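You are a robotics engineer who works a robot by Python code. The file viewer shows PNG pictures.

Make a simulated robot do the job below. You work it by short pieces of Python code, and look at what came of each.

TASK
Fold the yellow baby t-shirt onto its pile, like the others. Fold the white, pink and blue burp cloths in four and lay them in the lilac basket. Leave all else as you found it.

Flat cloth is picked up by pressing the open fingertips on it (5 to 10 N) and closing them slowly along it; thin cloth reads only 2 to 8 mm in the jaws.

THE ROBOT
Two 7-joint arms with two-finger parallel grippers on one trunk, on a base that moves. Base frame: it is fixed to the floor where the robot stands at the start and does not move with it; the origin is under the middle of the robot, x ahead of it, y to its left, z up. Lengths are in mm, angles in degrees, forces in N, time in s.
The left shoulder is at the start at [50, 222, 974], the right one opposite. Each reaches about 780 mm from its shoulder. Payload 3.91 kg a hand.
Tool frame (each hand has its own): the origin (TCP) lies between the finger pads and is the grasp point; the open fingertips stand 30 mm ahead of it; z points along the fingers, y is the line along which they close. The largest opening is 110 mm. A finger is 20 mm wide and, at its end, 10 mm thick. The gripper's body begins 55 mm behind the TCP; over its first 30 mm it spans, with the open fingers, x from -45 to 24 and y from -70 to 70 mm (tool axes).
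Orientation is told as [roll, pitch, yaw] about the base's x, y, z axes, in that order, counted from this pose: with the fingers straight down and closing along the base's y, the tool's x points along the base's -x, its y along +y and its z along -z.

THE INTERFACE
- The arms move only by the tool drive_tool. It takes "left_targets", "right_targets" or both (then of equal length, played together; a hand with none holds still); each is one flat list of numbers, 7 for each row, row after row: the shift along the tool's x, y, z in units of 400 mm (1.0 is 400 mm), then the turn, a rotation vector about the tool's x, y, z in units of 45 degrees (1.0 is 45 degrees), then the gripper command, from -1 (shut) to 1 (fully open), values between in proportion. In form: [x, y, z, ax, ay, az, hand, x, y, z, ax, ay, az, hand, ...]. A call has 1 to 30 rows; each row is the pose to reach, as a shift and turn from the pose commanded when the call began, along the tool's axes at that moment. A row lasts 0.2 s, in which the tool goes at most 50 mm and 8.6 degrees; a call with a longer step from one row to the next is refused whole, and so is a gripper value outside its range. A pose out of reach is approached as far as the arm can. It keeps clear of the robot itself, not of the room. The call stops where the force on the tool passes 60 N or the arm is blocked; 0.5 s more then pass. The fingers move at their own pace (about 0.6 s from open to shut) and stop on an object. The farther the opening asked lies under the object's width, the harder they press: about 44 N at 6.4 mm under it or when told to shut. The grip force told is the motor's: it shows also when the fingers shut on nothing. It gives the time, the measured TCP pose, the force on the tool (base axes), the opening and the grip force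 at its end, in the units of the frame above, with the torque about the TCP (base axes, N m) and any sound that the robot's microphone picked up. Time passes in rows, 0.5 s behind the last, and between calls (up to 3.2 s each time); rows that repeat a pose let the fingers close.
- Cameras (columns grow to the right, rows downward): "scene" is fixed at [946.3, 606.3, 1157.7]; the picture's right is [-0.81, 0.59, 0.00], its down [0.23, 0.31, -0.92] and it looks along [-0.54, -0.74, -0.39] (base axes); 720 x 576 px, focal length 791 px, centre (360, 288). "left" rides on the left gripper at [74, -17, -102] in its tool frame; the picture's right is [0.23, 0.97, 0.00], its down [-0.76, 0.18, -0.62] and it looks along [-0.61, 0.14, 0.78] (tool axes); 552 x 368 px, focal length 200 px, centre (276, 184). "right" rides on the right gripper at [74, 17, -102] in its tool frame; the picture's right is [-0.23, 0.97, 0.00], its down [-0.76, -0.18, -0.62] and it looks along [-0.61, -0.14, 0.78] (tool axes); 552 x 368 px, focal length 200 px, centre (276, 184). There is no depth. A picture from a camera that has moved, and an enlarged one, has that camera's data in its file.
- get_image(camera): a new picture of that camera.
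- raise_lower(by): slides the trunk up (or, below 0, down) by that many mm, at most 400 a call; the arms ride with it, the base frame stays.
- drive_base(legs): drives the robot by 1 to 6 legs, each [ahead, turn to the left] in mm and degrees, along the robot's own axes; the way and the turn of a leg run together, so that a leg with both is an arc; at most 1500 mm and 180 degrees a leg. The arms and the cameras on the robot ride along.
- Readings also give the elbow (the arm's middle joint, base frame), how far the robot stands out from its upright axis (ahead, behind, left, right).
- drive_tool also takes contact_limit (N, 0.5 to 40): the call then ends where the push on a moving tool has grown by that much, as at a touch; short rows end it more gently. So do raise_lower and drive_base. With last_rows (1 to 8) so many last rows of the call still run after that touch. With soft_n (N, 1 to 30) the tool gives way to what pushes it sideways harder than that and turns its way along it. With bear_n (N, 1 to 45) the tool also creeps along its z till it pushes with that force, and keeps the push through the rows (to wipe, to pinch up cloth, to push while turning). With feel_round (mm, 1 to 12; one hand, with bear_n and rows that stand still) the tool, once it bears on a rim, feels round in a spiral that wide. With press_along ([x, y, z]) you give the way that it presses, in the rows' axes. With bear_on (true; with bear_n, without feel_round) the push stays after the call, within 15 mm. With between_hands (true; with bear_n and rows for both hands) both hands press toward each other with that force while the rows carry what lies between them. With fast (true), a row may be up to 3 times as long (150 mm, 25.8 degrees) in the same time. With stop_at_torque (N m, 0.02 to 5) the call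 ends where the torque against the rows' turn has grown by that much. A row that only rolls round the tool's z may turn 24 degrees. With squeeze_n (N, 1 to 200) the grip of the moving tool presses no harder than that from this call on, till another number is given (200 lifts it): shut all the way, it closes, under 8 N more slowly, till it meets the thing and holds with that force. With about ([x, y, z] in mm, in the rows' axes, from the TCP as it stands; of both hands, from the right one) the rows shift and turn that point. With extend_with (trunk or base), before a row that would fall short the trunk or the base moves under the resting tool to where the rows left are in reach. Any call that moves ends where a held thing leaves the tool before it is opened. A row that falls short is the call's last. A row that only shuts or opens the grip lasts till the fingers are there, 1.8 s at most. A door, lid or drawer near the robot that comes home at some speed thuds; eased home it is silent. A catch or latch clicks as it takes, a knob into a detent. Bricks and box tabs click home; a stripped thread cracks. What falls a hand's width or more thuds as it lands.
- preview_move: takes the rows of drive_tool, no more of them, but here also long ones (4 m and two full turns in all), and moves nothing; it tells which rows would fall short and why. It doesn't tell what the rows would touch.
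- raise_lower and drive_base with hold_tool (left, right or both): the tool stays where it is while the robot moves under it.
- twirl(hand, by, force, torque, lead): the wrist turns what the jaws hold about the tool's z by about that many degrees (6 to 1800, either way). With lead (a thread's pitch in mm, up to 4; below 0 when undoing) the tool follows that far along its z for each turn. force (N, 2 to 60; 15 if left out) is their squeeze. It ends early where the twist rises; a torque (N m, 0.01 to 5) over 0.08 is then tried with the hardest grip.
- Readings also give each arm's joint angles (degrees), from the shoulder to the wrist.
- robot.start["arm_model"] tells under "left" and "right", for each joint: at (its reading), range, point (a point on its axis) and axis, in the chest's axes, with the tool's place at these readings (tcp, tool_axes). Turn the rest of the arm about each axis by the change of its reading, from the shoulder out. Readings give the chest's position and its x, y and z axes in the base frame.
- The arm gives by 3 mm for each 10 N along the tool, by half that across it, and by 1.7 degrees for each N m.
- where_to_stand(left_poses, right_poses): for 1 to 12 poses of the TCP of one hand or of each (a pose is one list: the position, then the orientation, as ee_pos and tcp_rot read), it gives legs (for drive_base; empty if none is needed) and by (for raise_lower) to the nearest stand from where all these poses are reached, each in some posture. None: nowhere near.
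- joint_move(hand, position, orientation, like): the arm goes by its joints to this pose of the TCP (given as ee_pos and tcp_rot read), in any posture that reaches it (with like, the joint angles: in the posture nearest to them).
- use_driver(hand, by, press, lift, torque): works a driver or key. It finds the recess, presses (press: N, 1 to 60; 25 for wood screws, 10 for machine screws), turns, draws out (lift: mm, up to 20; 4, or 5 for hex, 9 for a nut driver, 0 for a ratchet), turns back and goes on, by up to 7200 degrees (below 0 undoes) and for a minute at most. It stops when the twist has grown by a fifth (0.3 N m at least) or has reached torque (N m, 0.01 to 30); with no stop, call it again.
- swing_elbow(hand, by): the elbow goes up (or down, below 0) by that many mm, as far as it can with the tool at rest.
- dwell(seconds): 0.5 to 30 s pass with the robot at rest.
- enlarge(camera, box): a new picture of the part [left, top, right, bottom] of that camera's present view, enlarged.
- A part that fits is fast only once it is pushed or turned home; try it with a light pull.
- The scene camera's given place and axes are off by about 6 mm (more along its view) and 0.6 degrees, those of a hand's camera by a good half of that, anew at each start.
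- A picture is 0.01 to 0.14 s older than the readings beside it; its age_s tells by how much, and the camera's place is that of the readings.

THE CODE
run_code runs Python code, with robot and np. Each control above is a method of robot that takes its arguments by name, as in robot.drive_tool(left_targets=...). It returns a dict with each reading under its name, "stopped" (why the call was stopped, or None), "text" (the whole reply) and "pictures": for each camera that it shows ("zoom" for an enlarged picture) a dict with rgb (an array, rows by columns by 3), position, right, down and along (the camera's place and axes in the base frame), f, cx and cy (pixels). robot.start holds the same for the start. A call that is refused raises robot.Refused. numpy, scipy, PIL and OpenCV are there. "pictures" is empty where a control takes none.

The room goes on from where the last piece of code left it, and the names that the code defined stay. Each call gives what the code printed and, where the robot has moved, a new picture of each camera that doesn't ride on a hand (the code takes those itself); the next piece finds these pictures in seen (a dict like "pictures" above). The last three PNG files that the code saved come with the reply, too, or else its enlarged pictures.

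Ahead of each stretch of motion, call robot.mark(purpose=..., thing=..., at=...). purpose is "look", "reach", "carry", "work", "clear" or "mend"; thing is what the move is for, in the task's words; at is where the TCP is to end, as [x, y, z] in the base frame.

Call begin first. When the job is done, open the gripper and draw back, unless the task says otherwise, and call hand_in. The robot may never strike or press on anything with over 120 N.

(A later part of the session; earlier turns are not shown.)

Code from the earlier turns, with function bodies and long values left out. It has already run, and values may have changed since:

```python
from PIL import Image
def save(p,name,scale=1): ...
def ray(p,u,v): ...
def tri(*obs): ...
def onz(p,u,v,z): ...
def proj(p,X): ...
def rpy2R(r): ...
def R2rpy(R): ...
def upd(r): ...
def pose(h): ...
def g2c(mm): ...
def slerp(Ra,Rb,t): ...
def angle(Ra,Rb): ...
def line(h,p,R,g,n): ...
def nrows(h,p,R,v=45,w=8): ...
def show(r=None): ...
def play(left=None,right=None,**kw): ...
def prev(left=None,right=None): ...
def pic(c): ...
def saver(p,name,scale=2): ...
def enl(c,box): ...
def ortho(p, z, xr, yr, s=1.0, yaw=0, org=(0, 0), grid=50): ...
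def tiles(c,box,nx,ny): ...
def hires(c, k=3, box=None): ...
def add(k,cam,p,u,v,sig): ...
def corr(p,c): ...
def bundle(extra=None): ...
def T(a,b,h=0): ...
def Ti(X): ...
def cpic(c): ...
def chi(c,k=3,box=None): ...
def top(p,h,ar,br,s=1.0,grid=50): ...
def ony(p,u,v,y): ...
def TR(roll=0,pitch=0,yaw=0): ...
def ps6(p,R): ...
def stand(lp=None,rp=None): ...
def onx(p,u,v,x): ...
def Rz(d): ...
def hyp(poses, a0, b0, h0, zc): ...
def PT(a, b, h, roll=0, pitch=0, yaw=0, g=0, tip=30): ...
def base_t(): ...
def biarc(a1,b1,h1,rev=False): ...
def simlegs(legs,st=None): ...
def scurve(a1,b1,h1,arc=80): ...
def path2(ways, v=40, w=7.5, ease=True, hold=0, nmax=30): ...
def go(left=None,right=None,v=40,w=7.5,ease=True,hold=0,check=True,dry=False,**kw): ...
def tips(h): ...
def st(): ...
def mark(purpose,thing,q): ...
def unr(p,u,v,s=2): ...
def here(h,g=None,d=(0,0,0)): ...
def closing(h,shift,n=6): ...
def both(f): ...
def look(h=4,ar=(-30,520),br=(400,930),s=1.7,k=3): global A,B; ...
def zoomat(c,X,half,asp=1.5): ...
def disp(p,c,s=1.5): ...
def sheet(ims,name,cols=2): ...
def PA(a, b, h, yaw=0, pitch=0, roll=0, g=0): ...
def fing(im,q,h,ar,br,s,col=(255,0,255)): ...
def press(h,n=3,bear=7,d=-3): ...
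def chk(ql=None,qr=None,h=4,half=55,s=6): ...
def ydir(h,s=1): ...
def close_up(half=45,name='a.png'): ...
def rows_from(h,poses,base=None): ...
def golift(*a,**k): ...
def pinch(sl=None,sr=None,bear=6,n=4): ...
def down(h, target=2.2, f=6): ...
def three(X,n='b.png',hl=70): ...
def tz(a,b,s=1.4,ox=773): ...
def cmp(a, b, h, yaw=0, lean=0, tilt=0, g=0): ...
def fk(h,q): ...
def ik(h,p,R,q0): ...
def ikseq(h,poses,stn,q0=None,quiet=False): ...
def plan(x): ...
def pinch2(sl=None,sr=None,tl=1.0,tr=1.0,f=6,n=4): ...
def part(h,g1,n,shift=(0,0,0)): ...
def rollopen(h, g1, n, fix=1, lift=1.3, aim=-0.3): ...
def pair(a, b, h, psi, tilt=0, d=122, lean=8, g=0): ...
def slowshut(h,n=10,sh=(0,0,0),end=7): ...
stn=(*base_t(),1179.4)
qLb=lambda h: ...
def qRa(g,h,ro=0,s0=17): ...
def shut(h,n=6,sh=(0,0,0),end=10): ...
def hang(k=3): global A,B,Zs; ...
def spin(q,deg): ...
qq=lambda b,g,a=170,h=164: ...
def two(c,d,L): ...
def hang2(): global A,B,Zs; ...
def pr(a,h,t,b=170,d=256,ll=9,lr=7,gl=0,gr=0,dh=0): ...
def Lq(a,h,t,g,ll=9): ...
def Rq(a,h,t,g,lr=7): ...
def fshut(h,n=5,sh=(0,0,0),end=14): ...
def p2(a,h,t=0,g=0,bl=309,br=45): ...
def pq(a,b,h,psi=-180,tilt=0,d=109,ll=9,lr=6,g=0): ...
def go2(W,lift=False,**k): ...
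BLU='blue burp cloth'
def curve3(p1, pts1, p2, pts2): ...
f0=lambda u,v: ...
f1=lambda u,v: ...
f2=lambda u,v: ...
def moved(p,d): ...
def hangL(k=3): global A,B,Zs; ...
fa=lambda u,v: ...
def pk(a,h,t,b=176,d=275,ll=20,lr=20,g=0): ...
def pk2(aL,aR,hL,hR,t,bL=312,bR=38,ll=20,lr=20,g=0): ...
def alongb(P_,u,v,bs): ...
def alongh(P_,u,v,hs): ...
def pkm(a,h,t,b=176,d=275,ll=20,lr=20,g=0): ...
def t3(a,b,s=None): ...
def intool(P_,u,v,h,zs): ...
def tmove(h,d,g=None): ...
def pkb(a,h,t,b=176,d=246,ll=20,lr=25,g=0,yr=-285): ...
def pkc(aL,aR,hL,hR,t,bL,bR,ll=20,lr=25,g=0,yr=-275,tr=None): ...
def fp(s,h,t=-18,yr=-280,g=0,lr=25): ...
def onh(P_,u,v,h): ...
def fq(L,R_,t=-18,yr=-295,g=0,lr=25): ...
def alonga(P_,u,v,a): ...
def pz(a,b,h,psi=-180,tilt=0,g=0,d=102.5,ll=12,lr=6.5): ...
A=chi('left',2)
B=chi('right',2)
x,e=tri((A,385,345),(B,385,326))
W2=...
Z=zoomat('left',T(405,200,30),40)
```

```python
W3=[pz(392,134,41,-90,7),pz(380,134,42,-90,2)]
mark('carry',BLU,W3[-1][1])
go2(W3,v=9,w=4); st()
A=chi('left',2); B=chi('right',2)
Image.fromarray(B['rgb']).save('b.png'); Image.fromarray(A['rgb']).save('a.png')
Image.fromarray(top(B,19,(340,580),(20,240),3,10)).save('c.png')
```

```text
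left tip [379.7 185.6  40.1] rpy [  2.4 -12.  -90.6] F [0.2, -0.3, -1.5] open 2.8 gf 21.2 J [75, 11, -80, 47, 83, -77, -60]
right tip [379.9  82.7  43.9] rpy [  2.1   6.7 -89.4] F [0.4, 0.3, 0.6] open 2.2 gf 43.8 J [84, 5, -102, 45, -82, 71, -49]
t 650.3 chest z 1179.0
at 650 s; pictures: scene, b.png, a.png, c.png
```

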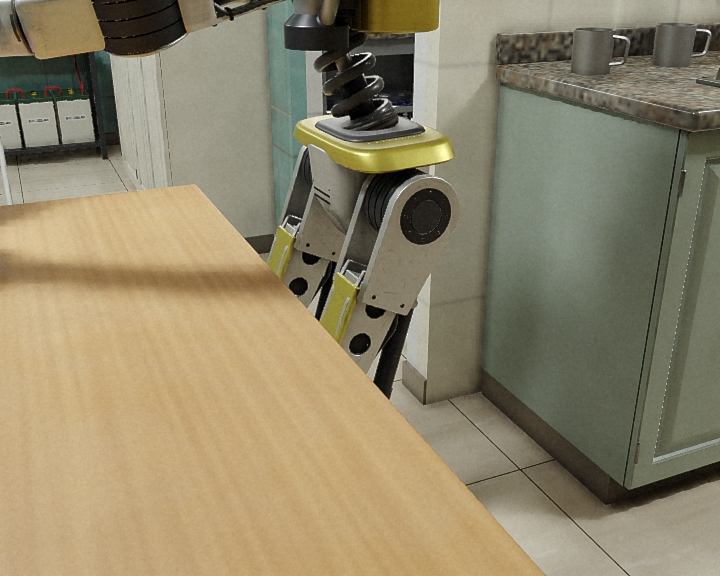

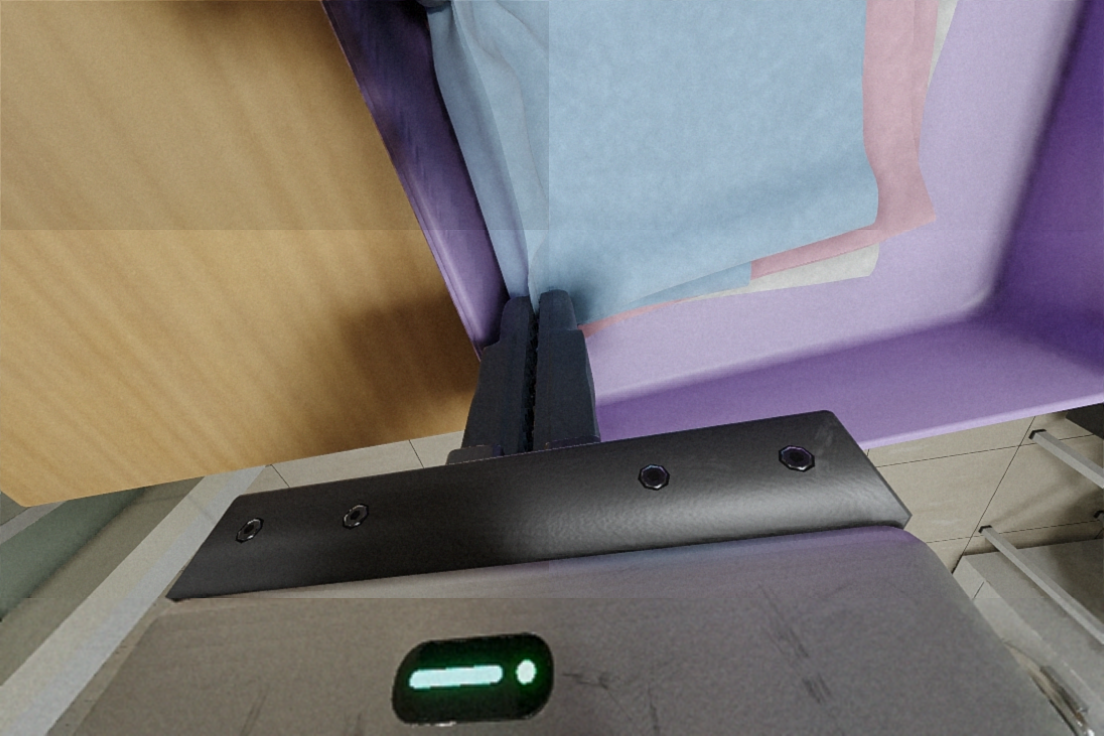

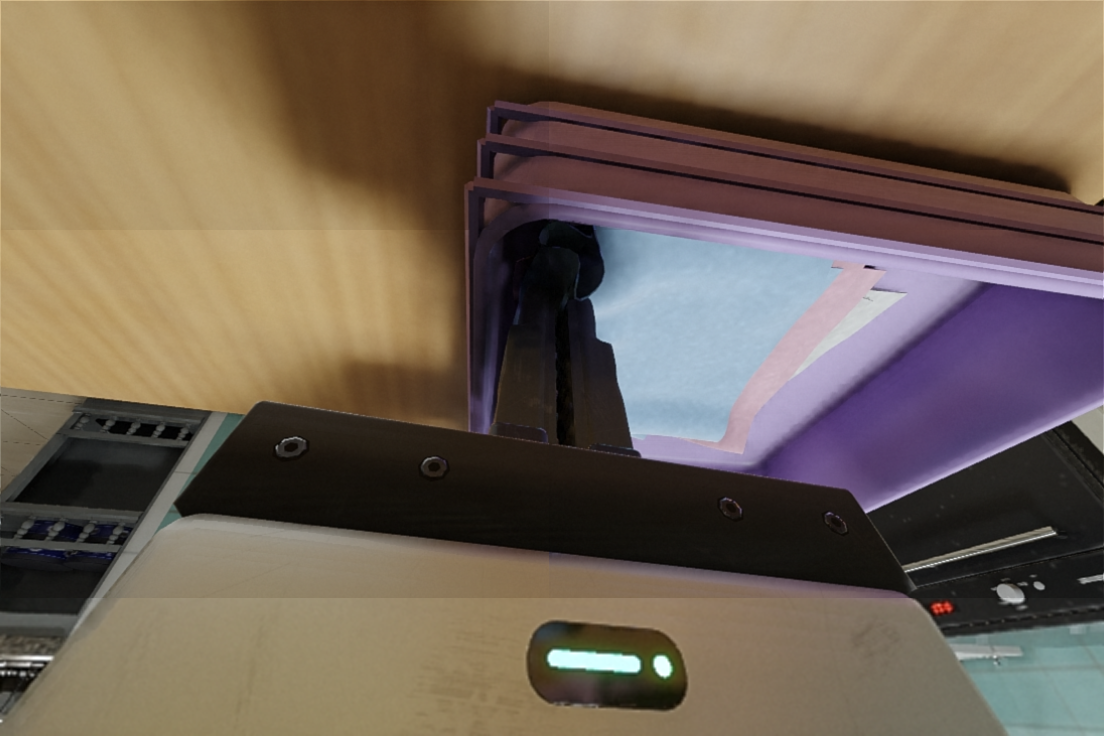

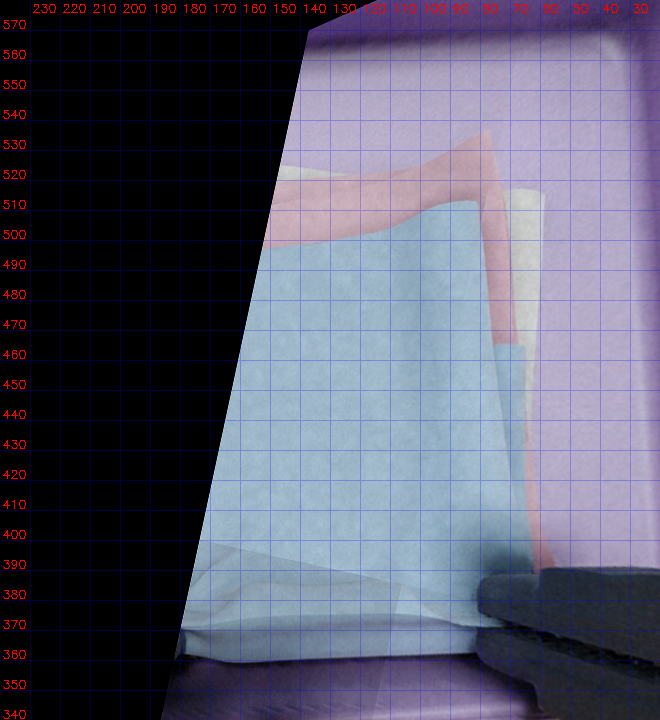

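```python
Wu=[pz(398,134,72,-90,15),pz(436,134,118,-90,30),pz(485,134,162,-90,42),pz(530,134,178,-90,48),pz(545,134,166,-90,50)]
Wd=[pz(544,134,143,-90,50),pz(524,134,131,-90,48),pz(495,134,118,-90,45),pz(463,134,95,-90,41),pz(433,134,67,-90,37),pz(410,134,41,-90,33)]
for h,i in(('left',0),('right',1)): ikseq(h,[w[i] for w in Wu+Wd],stn,quiet=True)
go2(Wu+Wd,dry=True)
# clearance of the hand bodies over the near rim at the end pose
for q in Wd[-1]:
    p,R,_=q; best=[]
    for x in(-45,24):
        for y in np.linspace(-70,70,57):
            t=Ti(p+R@np.array([x,y,-55.]))
            if 334<t[0]<352: best.append(t[2])
    print(min(best), [Ti(p+R@np.array([x,y,-55.])).round().tolist() for x in(-45,24) for y in(-70,70)])
```

```text
PREVIEW (14 rows): every row is in reach
84.1 [[301.0, 159.0, 78.0], [418.0, 159.0, 155.0], [309.0, 226.0, 66.0], [426.0, 226.0, 143.0]]
89.1 [[308.0, 28.0, 71.0], [426.0, 28.0, 148.0], [304.0, 97.0, 78.0], [421.0, 97.0, 154.0]]
at 650 s; pictures: scene
```

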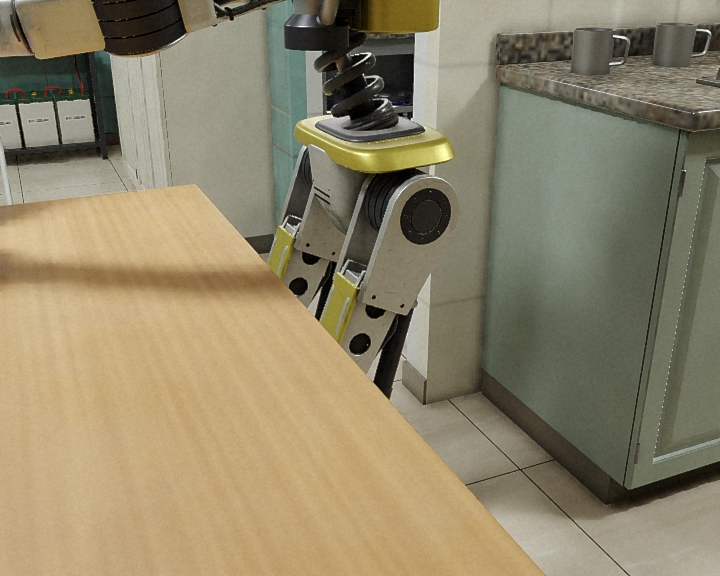

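```python
mark('mend',BLU,Wu[-1][1])
go2(Wu,v=26,w=6); st()
A=chi('left',2); B=chi('right',2)
Image.fromarray(B['rgb']).save('b.png'); Image.fromarray(A['rgb']).save('a.png')
```

```text
left tip [545.2 184.6 163.3] rpy [ 50.4  -7.5 -99.3] F [0.7, -0.7, -4.5] open 2.8 gf 21.1 J [80, 10, -80, 45, 59, -41, -56]
right tip [545.7  81.9 167.1] rpy [ 50.1   4.2 -85.3] F [-0.9, 1.3, 3.1] open 1.9 gf 43.8 J [92, 4, -109, 45, -116, 41, -29]
t 653.2 chest z 1179.2
at 654 s; pictures: scene, b.png, a.png
```

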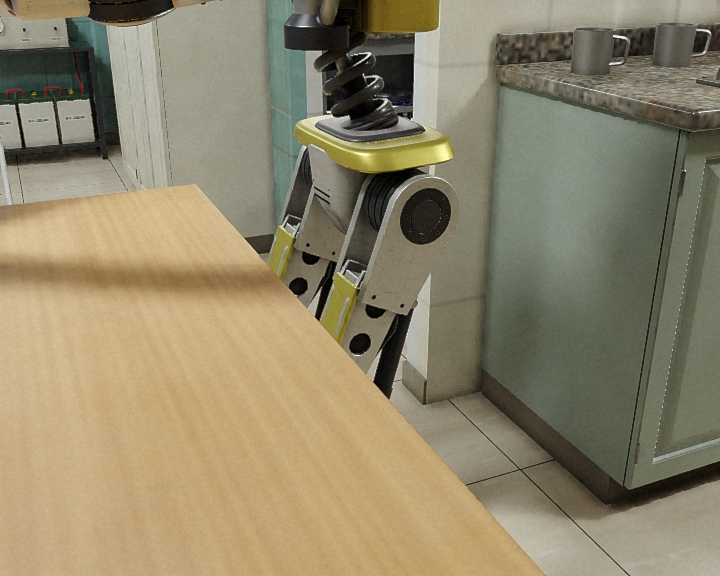

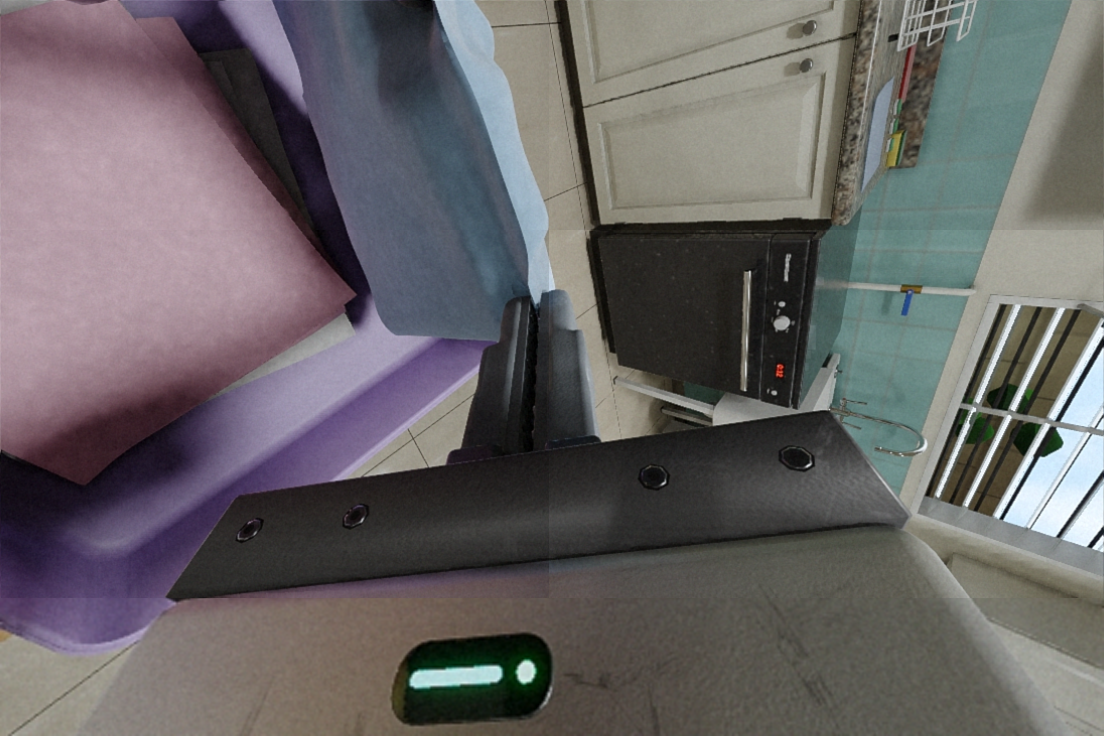

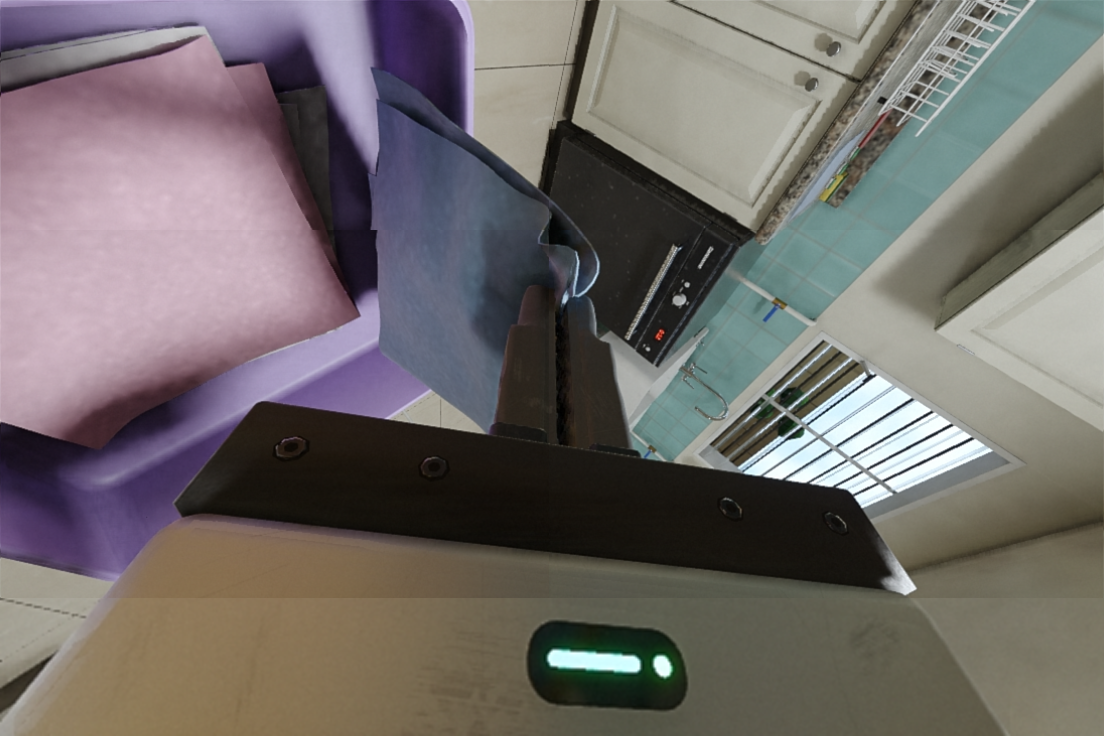

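```python
A=chi('left',3); B=chi('right',3)
sheet([top(A,12,(330,580),(10,260),2.7,25),top(B,12,(330,580),(10,260),2.7,25)],'a.png')
x,e=tri((A,381*1.5,350*1.5),(B,388*1.5,331*1.5)); print(Ti(x),e)
for nm,a_,b_ in(('pinkR',(360,316),(356,294)),('pinkNear',(100,448),(86,485)),('pinkL2',(265,63),(172,17))):
    x,e=tri((A,a_[0]*1.5,a_[1]*1.5),(B,b_[0]*1.5,b_[1]*1.5)); print(nm,Ti(x),e)
```

```text
[528.9  60.3  45.6] [0.2, 0.2]
pinkR [526.3  83.   31.3] [0.8, 0.8]
pinkNear [386.9  52.7  16.1] [1.1, 1.1]
pinkL2 [518.9 213.8   7. ] [0.2, 0.2]
at 654 s; pictures: a.png
```

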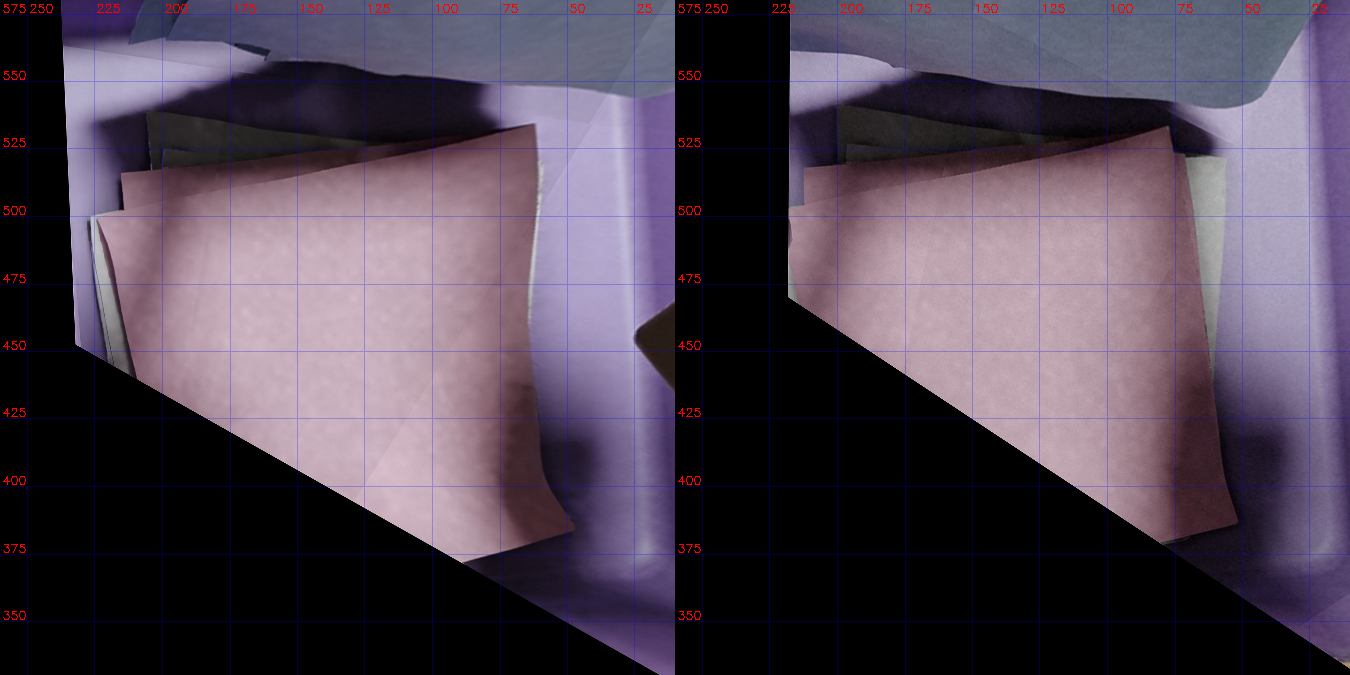

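```python
Wd=[pz(538,134,151,-90,50),pz(526,134,137,-90,49),pz(497,134,119,-90,45),pz(464,134,95,-90,41),pz(433,134,67,-90,37),pz(411,134,41,-90,33)]
mark('carry',BLU,Wd[-1][1])
go2(Wd,v=24,w=6); st()
A=chi('left',2); B=chi('right',2)
Image.fromarray(B['rgb']).save('b.png'); Image.fromarray(A['rgb']).save('a.png')
Image.fromarray(top(B,19,(340,580),(20,240),3,10)).save('c.png')
```

```text
left tip [411.1 185.3  38.8] rpy [ 33.6 -10.3 -96.4] F [1.2, 1.1, -0.8] open 2.8 gf 21.0 J [70, 24, -86, 75, 54, -51, -36]
right tip [410.2  82.7  43.5] rpy [ 33.2   5.3 -86.3] F [-0.2, 0.4, 1.8] open 2.2 gf 44.2 J [88, 14, -114, 74, -120, 49, -10]
t 656.3 chest z 1182.0
at 656 s; pictures: scene, b.png, a.png, c.png
```

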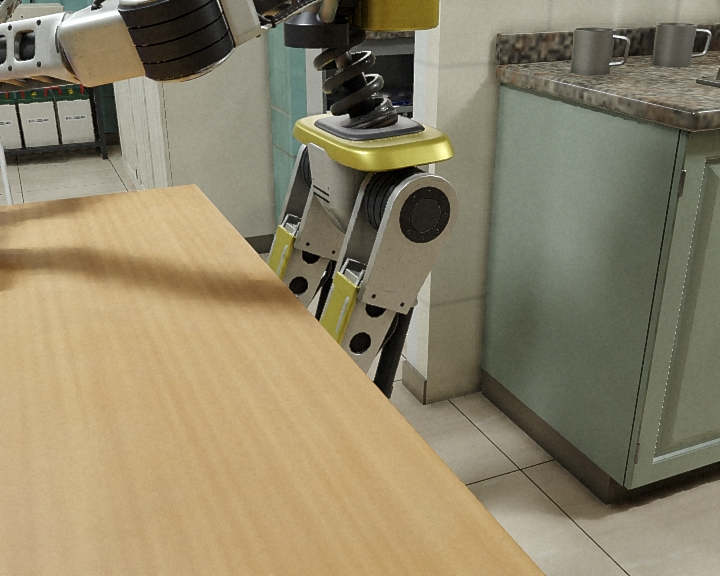

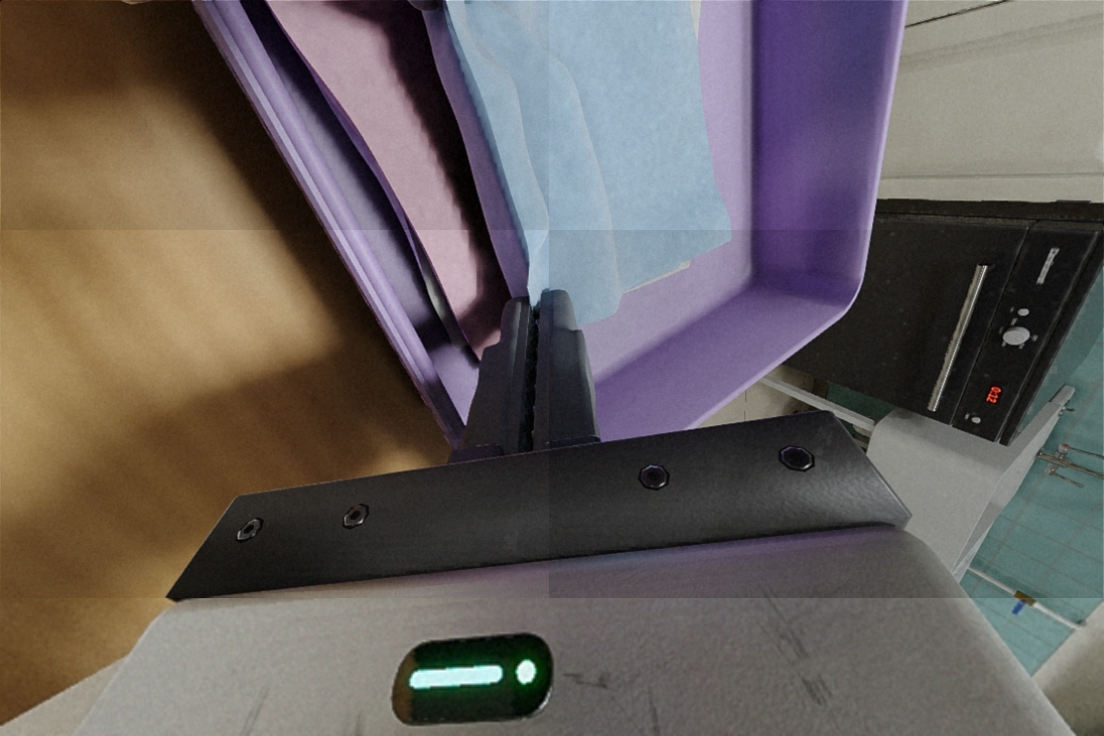

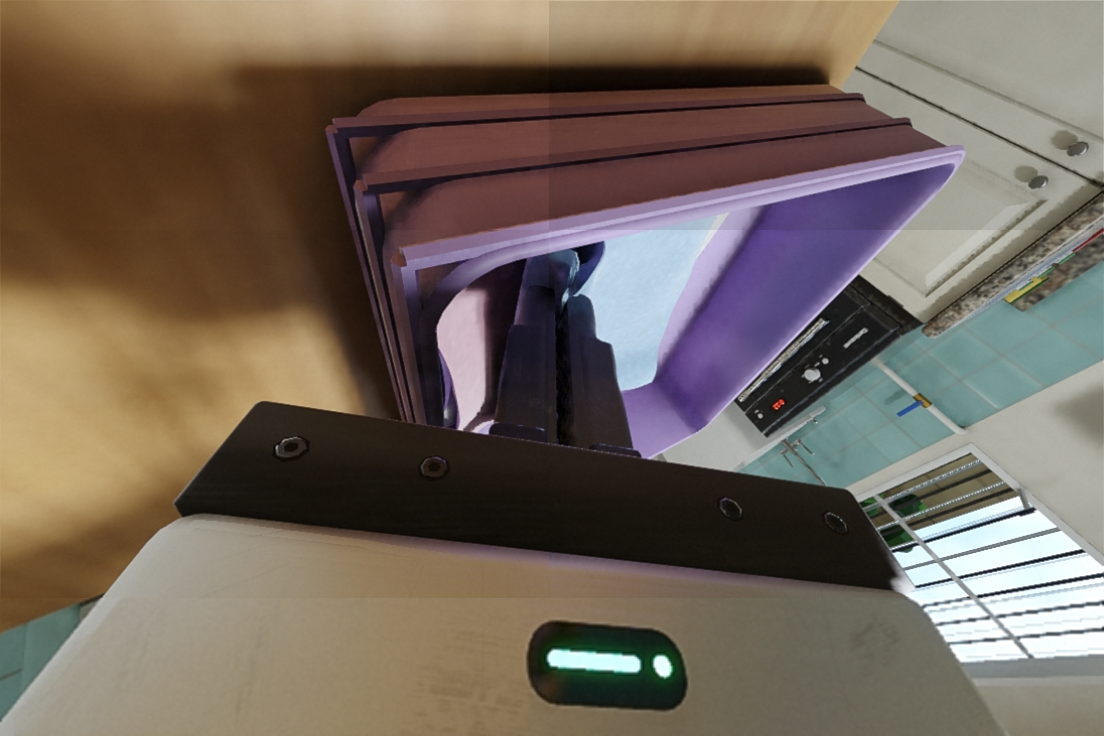

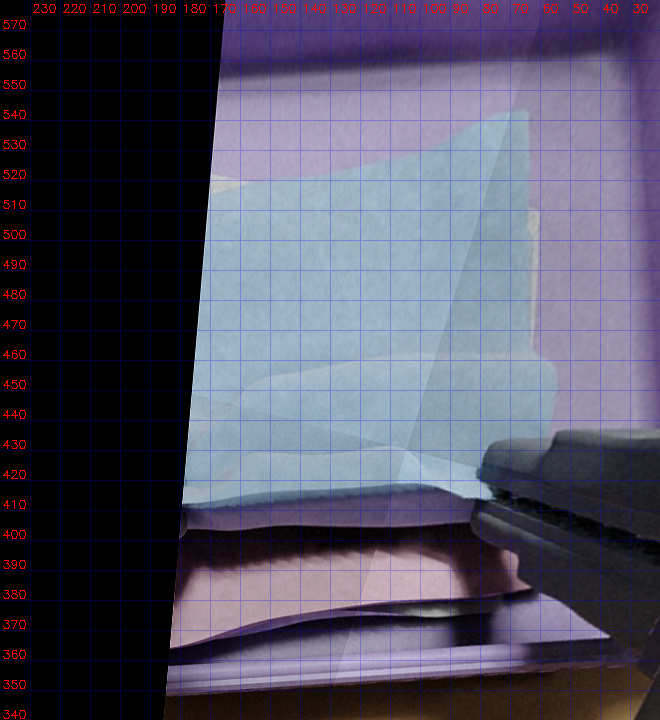

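```python
Wr=[pz(410,134,42,-90,32,g=12),pz(407,134,46,-90,29,g=22),pz(403,134,55,-90,25,g=26),pz(399,134,74,-90,20,g=26),pz(395,135,104,-90,15,g=28),pz(392,137,135,-90,11,g=30,d=112),pz(390,139,155,-90,8,g=30,d=120)]
mark('clear',BLU,Wr[-1][1])
play(left=[w[0] for w in Wr],right=[w[1] for w in Wr]); st()
A=chi('left',3); B=chi('right',3)
sheet([top(A,19,(330,580),(10,260),2.7,25),top(B,19,(330,580),(10,260),2.7,25)],'a.png')
ZA=zoomat('left',T(455,190,20),100); Image.fromarray(disp(ZA,'left',2.2)).save('b.png')
ZB=zoomat('right',T(455,100,20),95); Image.fromarray(disp(ZB,'right',2.2)).save('c.png')
```

```text
left tip [389.5 198.1 153.7] rpy [  8.1 -11.9 -92. ] F [-1.2, 0.2, 0.1] open 29.8 gf 0.2 J [86, 18, -79, 58, 87, -82, -54]
right tip [389.9  79.1 157.4] rpy [  8.    6.7 -89.1] F [1.2, 1.8, 1.8] open 30.1 gf 0.0 J [96, 10, -99, 56, -82, 76, -42]
t 658.3 chest z 1179.2
at 658 s; pictures: scene, a.png, b.png, c.png
```

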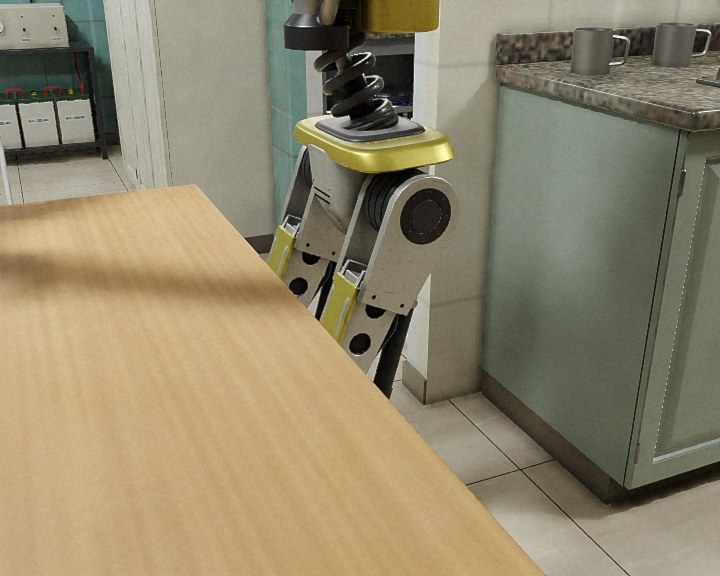

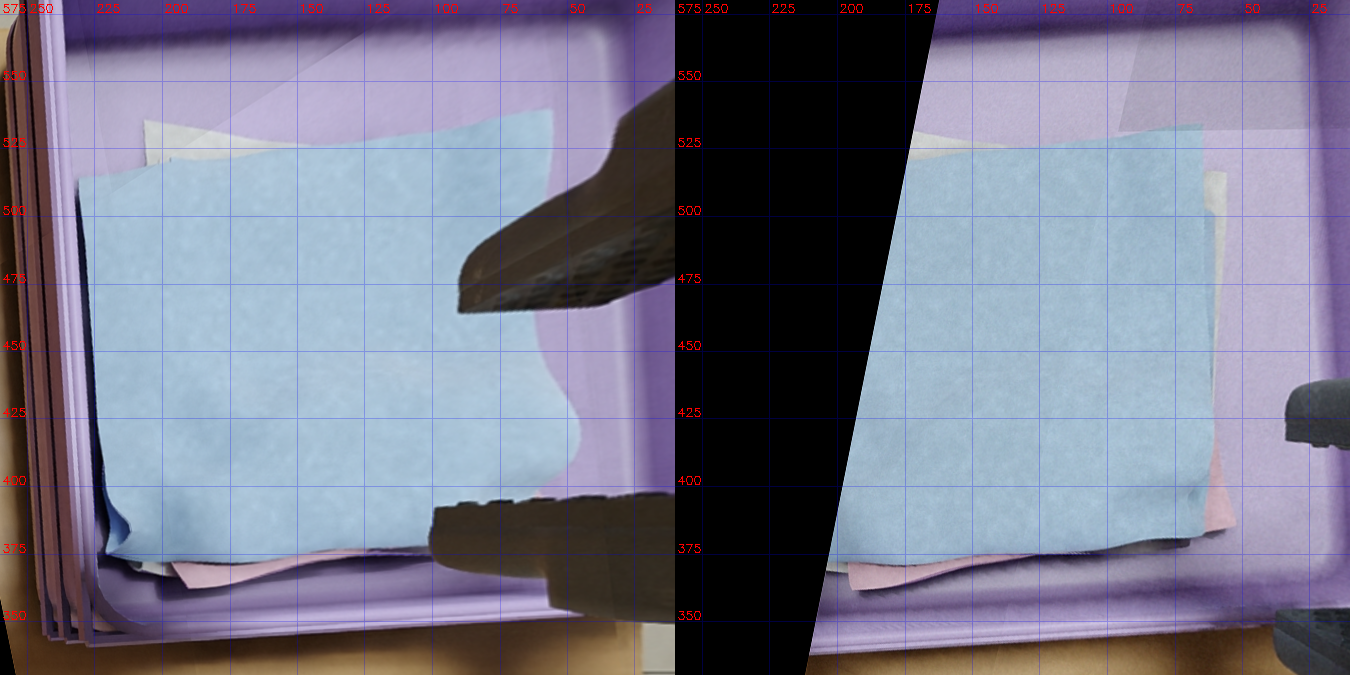

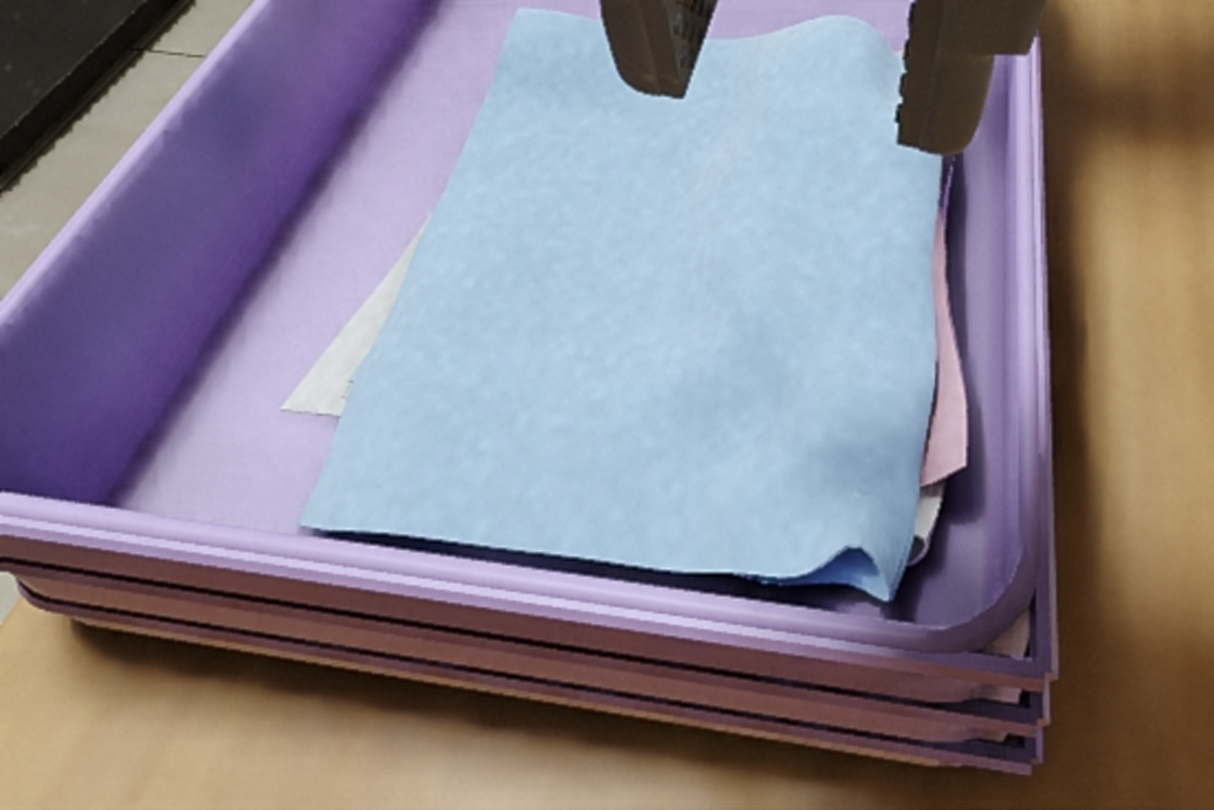

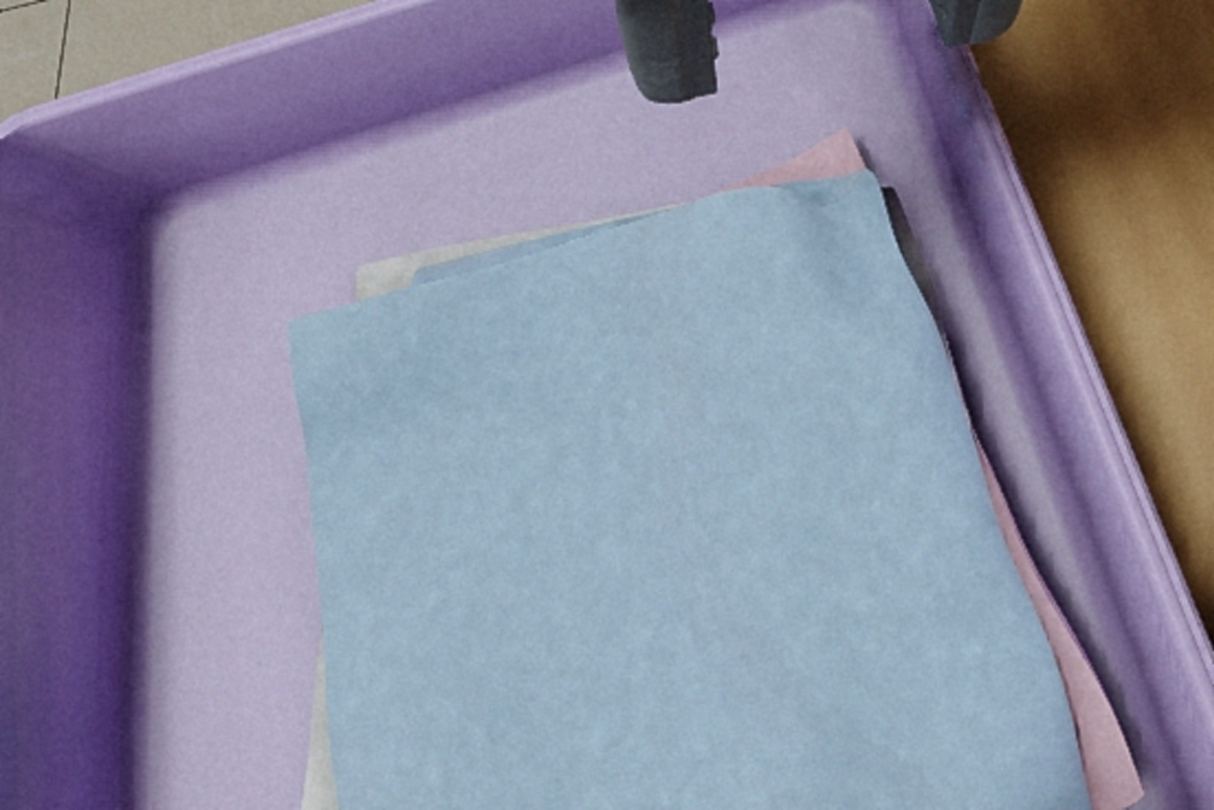

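```python
ql=[cmp(320,245,215,-80,-8,8,60),cmp(215,320,255,-55,0,10,90)]
qr=[cmp(320,55,215,-85,6,8,60),cmp(215,20,255,-70,0,10,90)]
mark('clear',BLU,ql[-1])
go(left=ql,right=qr,v=40,w=7); st()
ZA=zoomat('left',T(455,140,20),150); Image.fromarray(disp(ZA,'left',2.0)).save('a.png')
A=chi('left',2); Image.fromarray(A['rgb'][::-1,::-1]).save('b.png')
B=chi('right',2); Image.fromarray(B['rgb'][::-1,::-1]).save('c.png')
```

```text
left tip [214.7 320.  254.3] rpy [  8.3  -5.8 -55.3] F [0.1, -0.7, -0.6] open 89.9 gf 0.0 J [96, 52, -75, 112, 92, -101, 2]
right tip [215.8  19.5 254.7] rpy [  9.3  -3.6 -70.5] F [1.0, 1.8, 1.2] open 90.2 gf 0.1 J [115, 32, -97, 109, -78, 87, -31]
t 660.3 chest z 1180.2
at 660 s; pictures: scene, a.png, b.png, c.png
```

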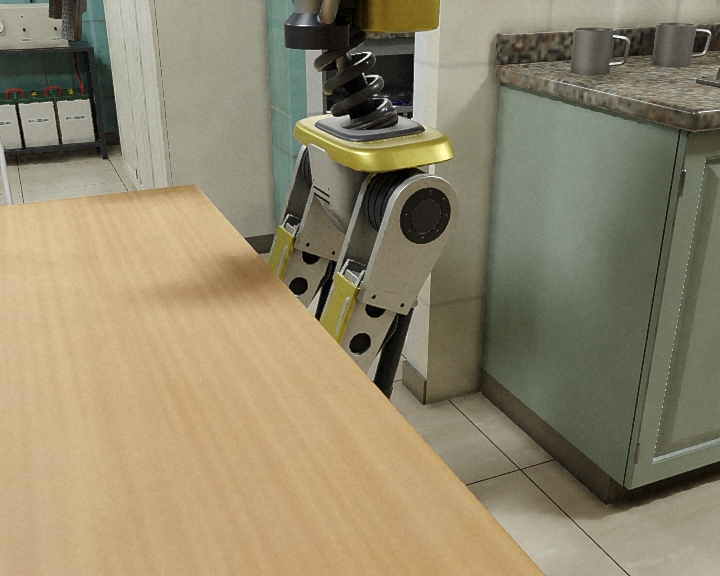

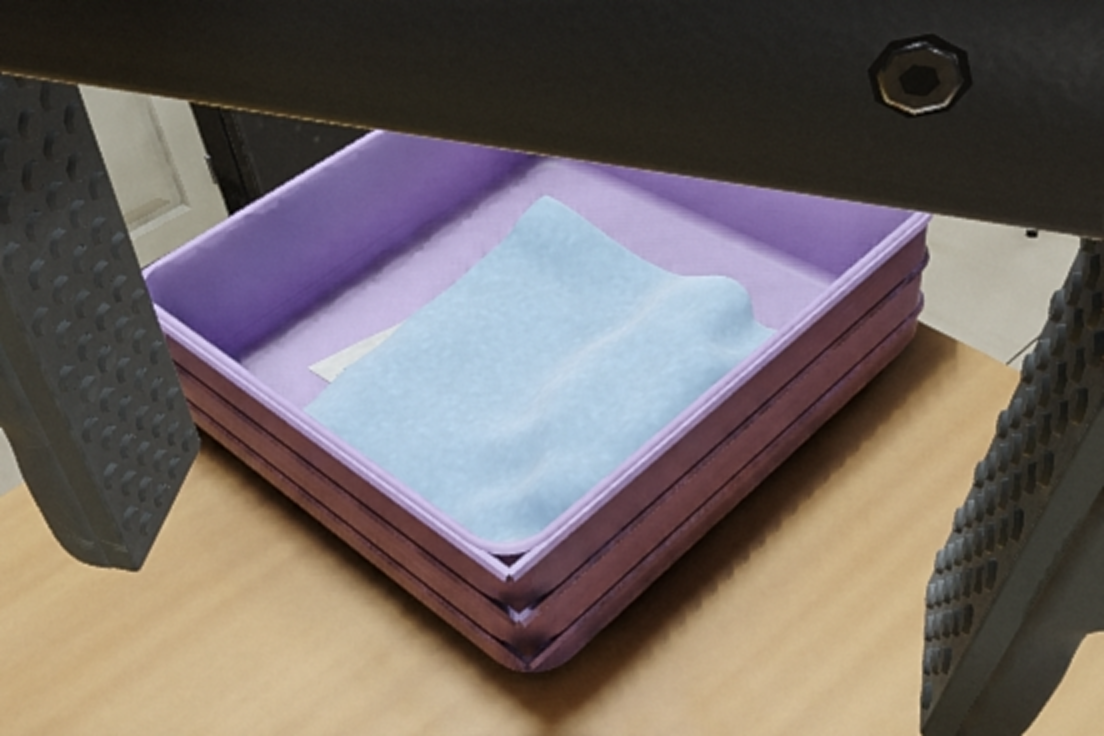

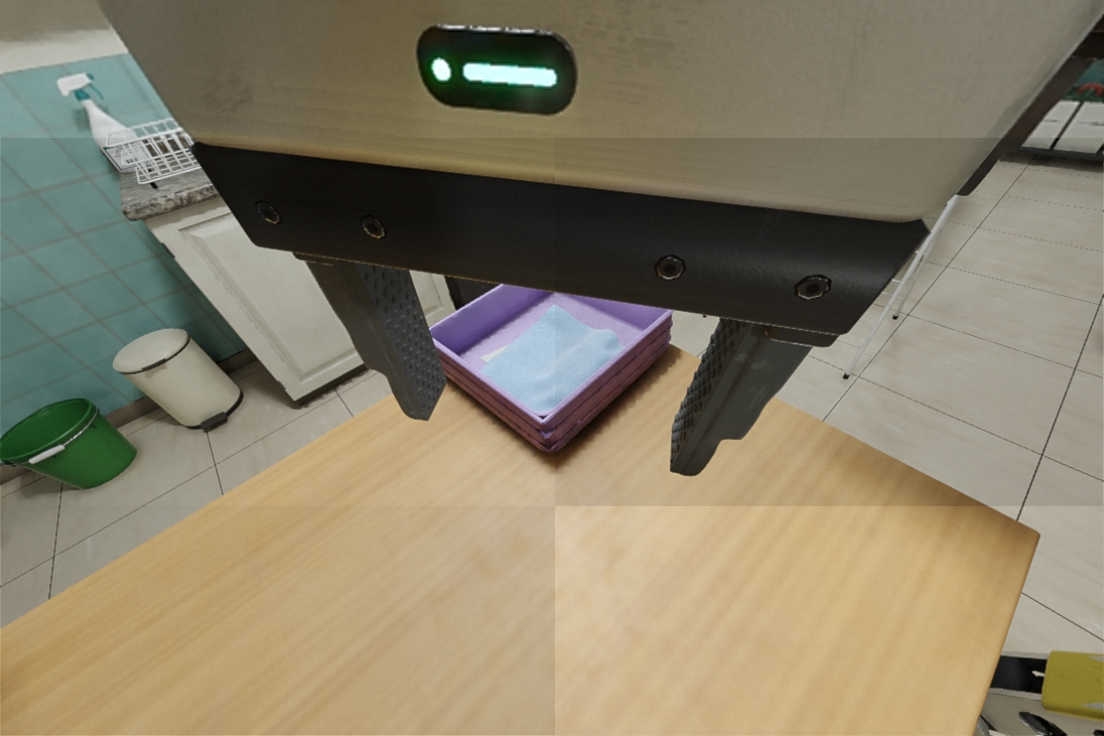

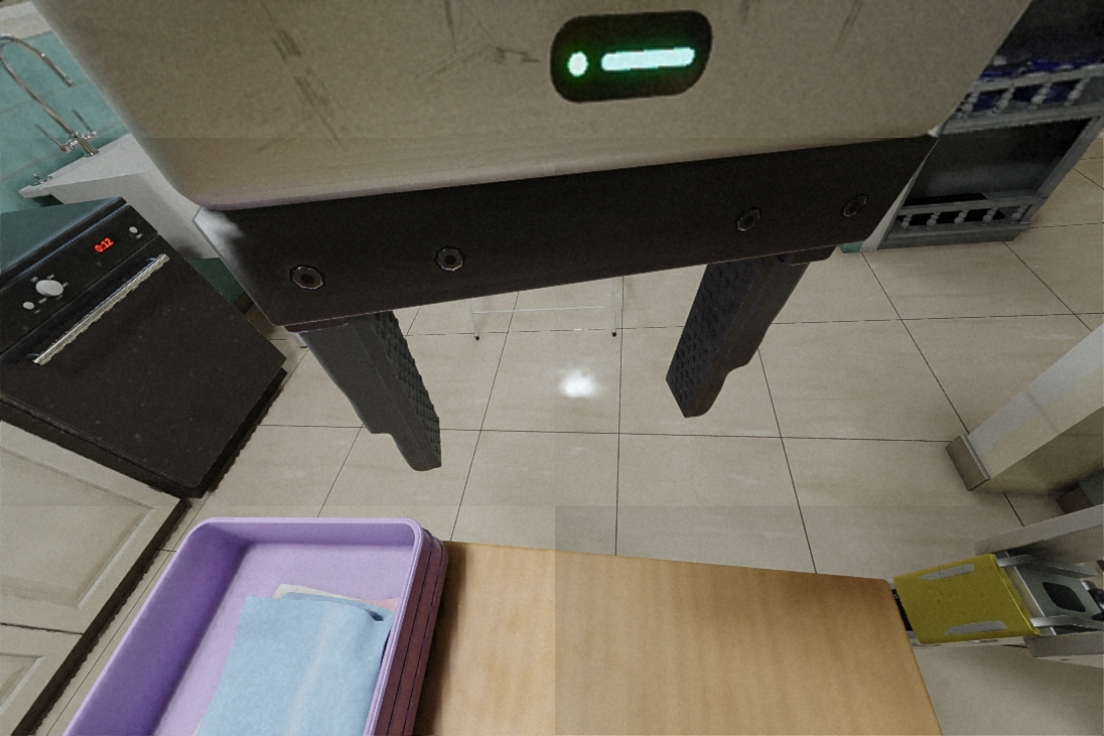

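Request:
hand_in()

```text
Handed in.
```

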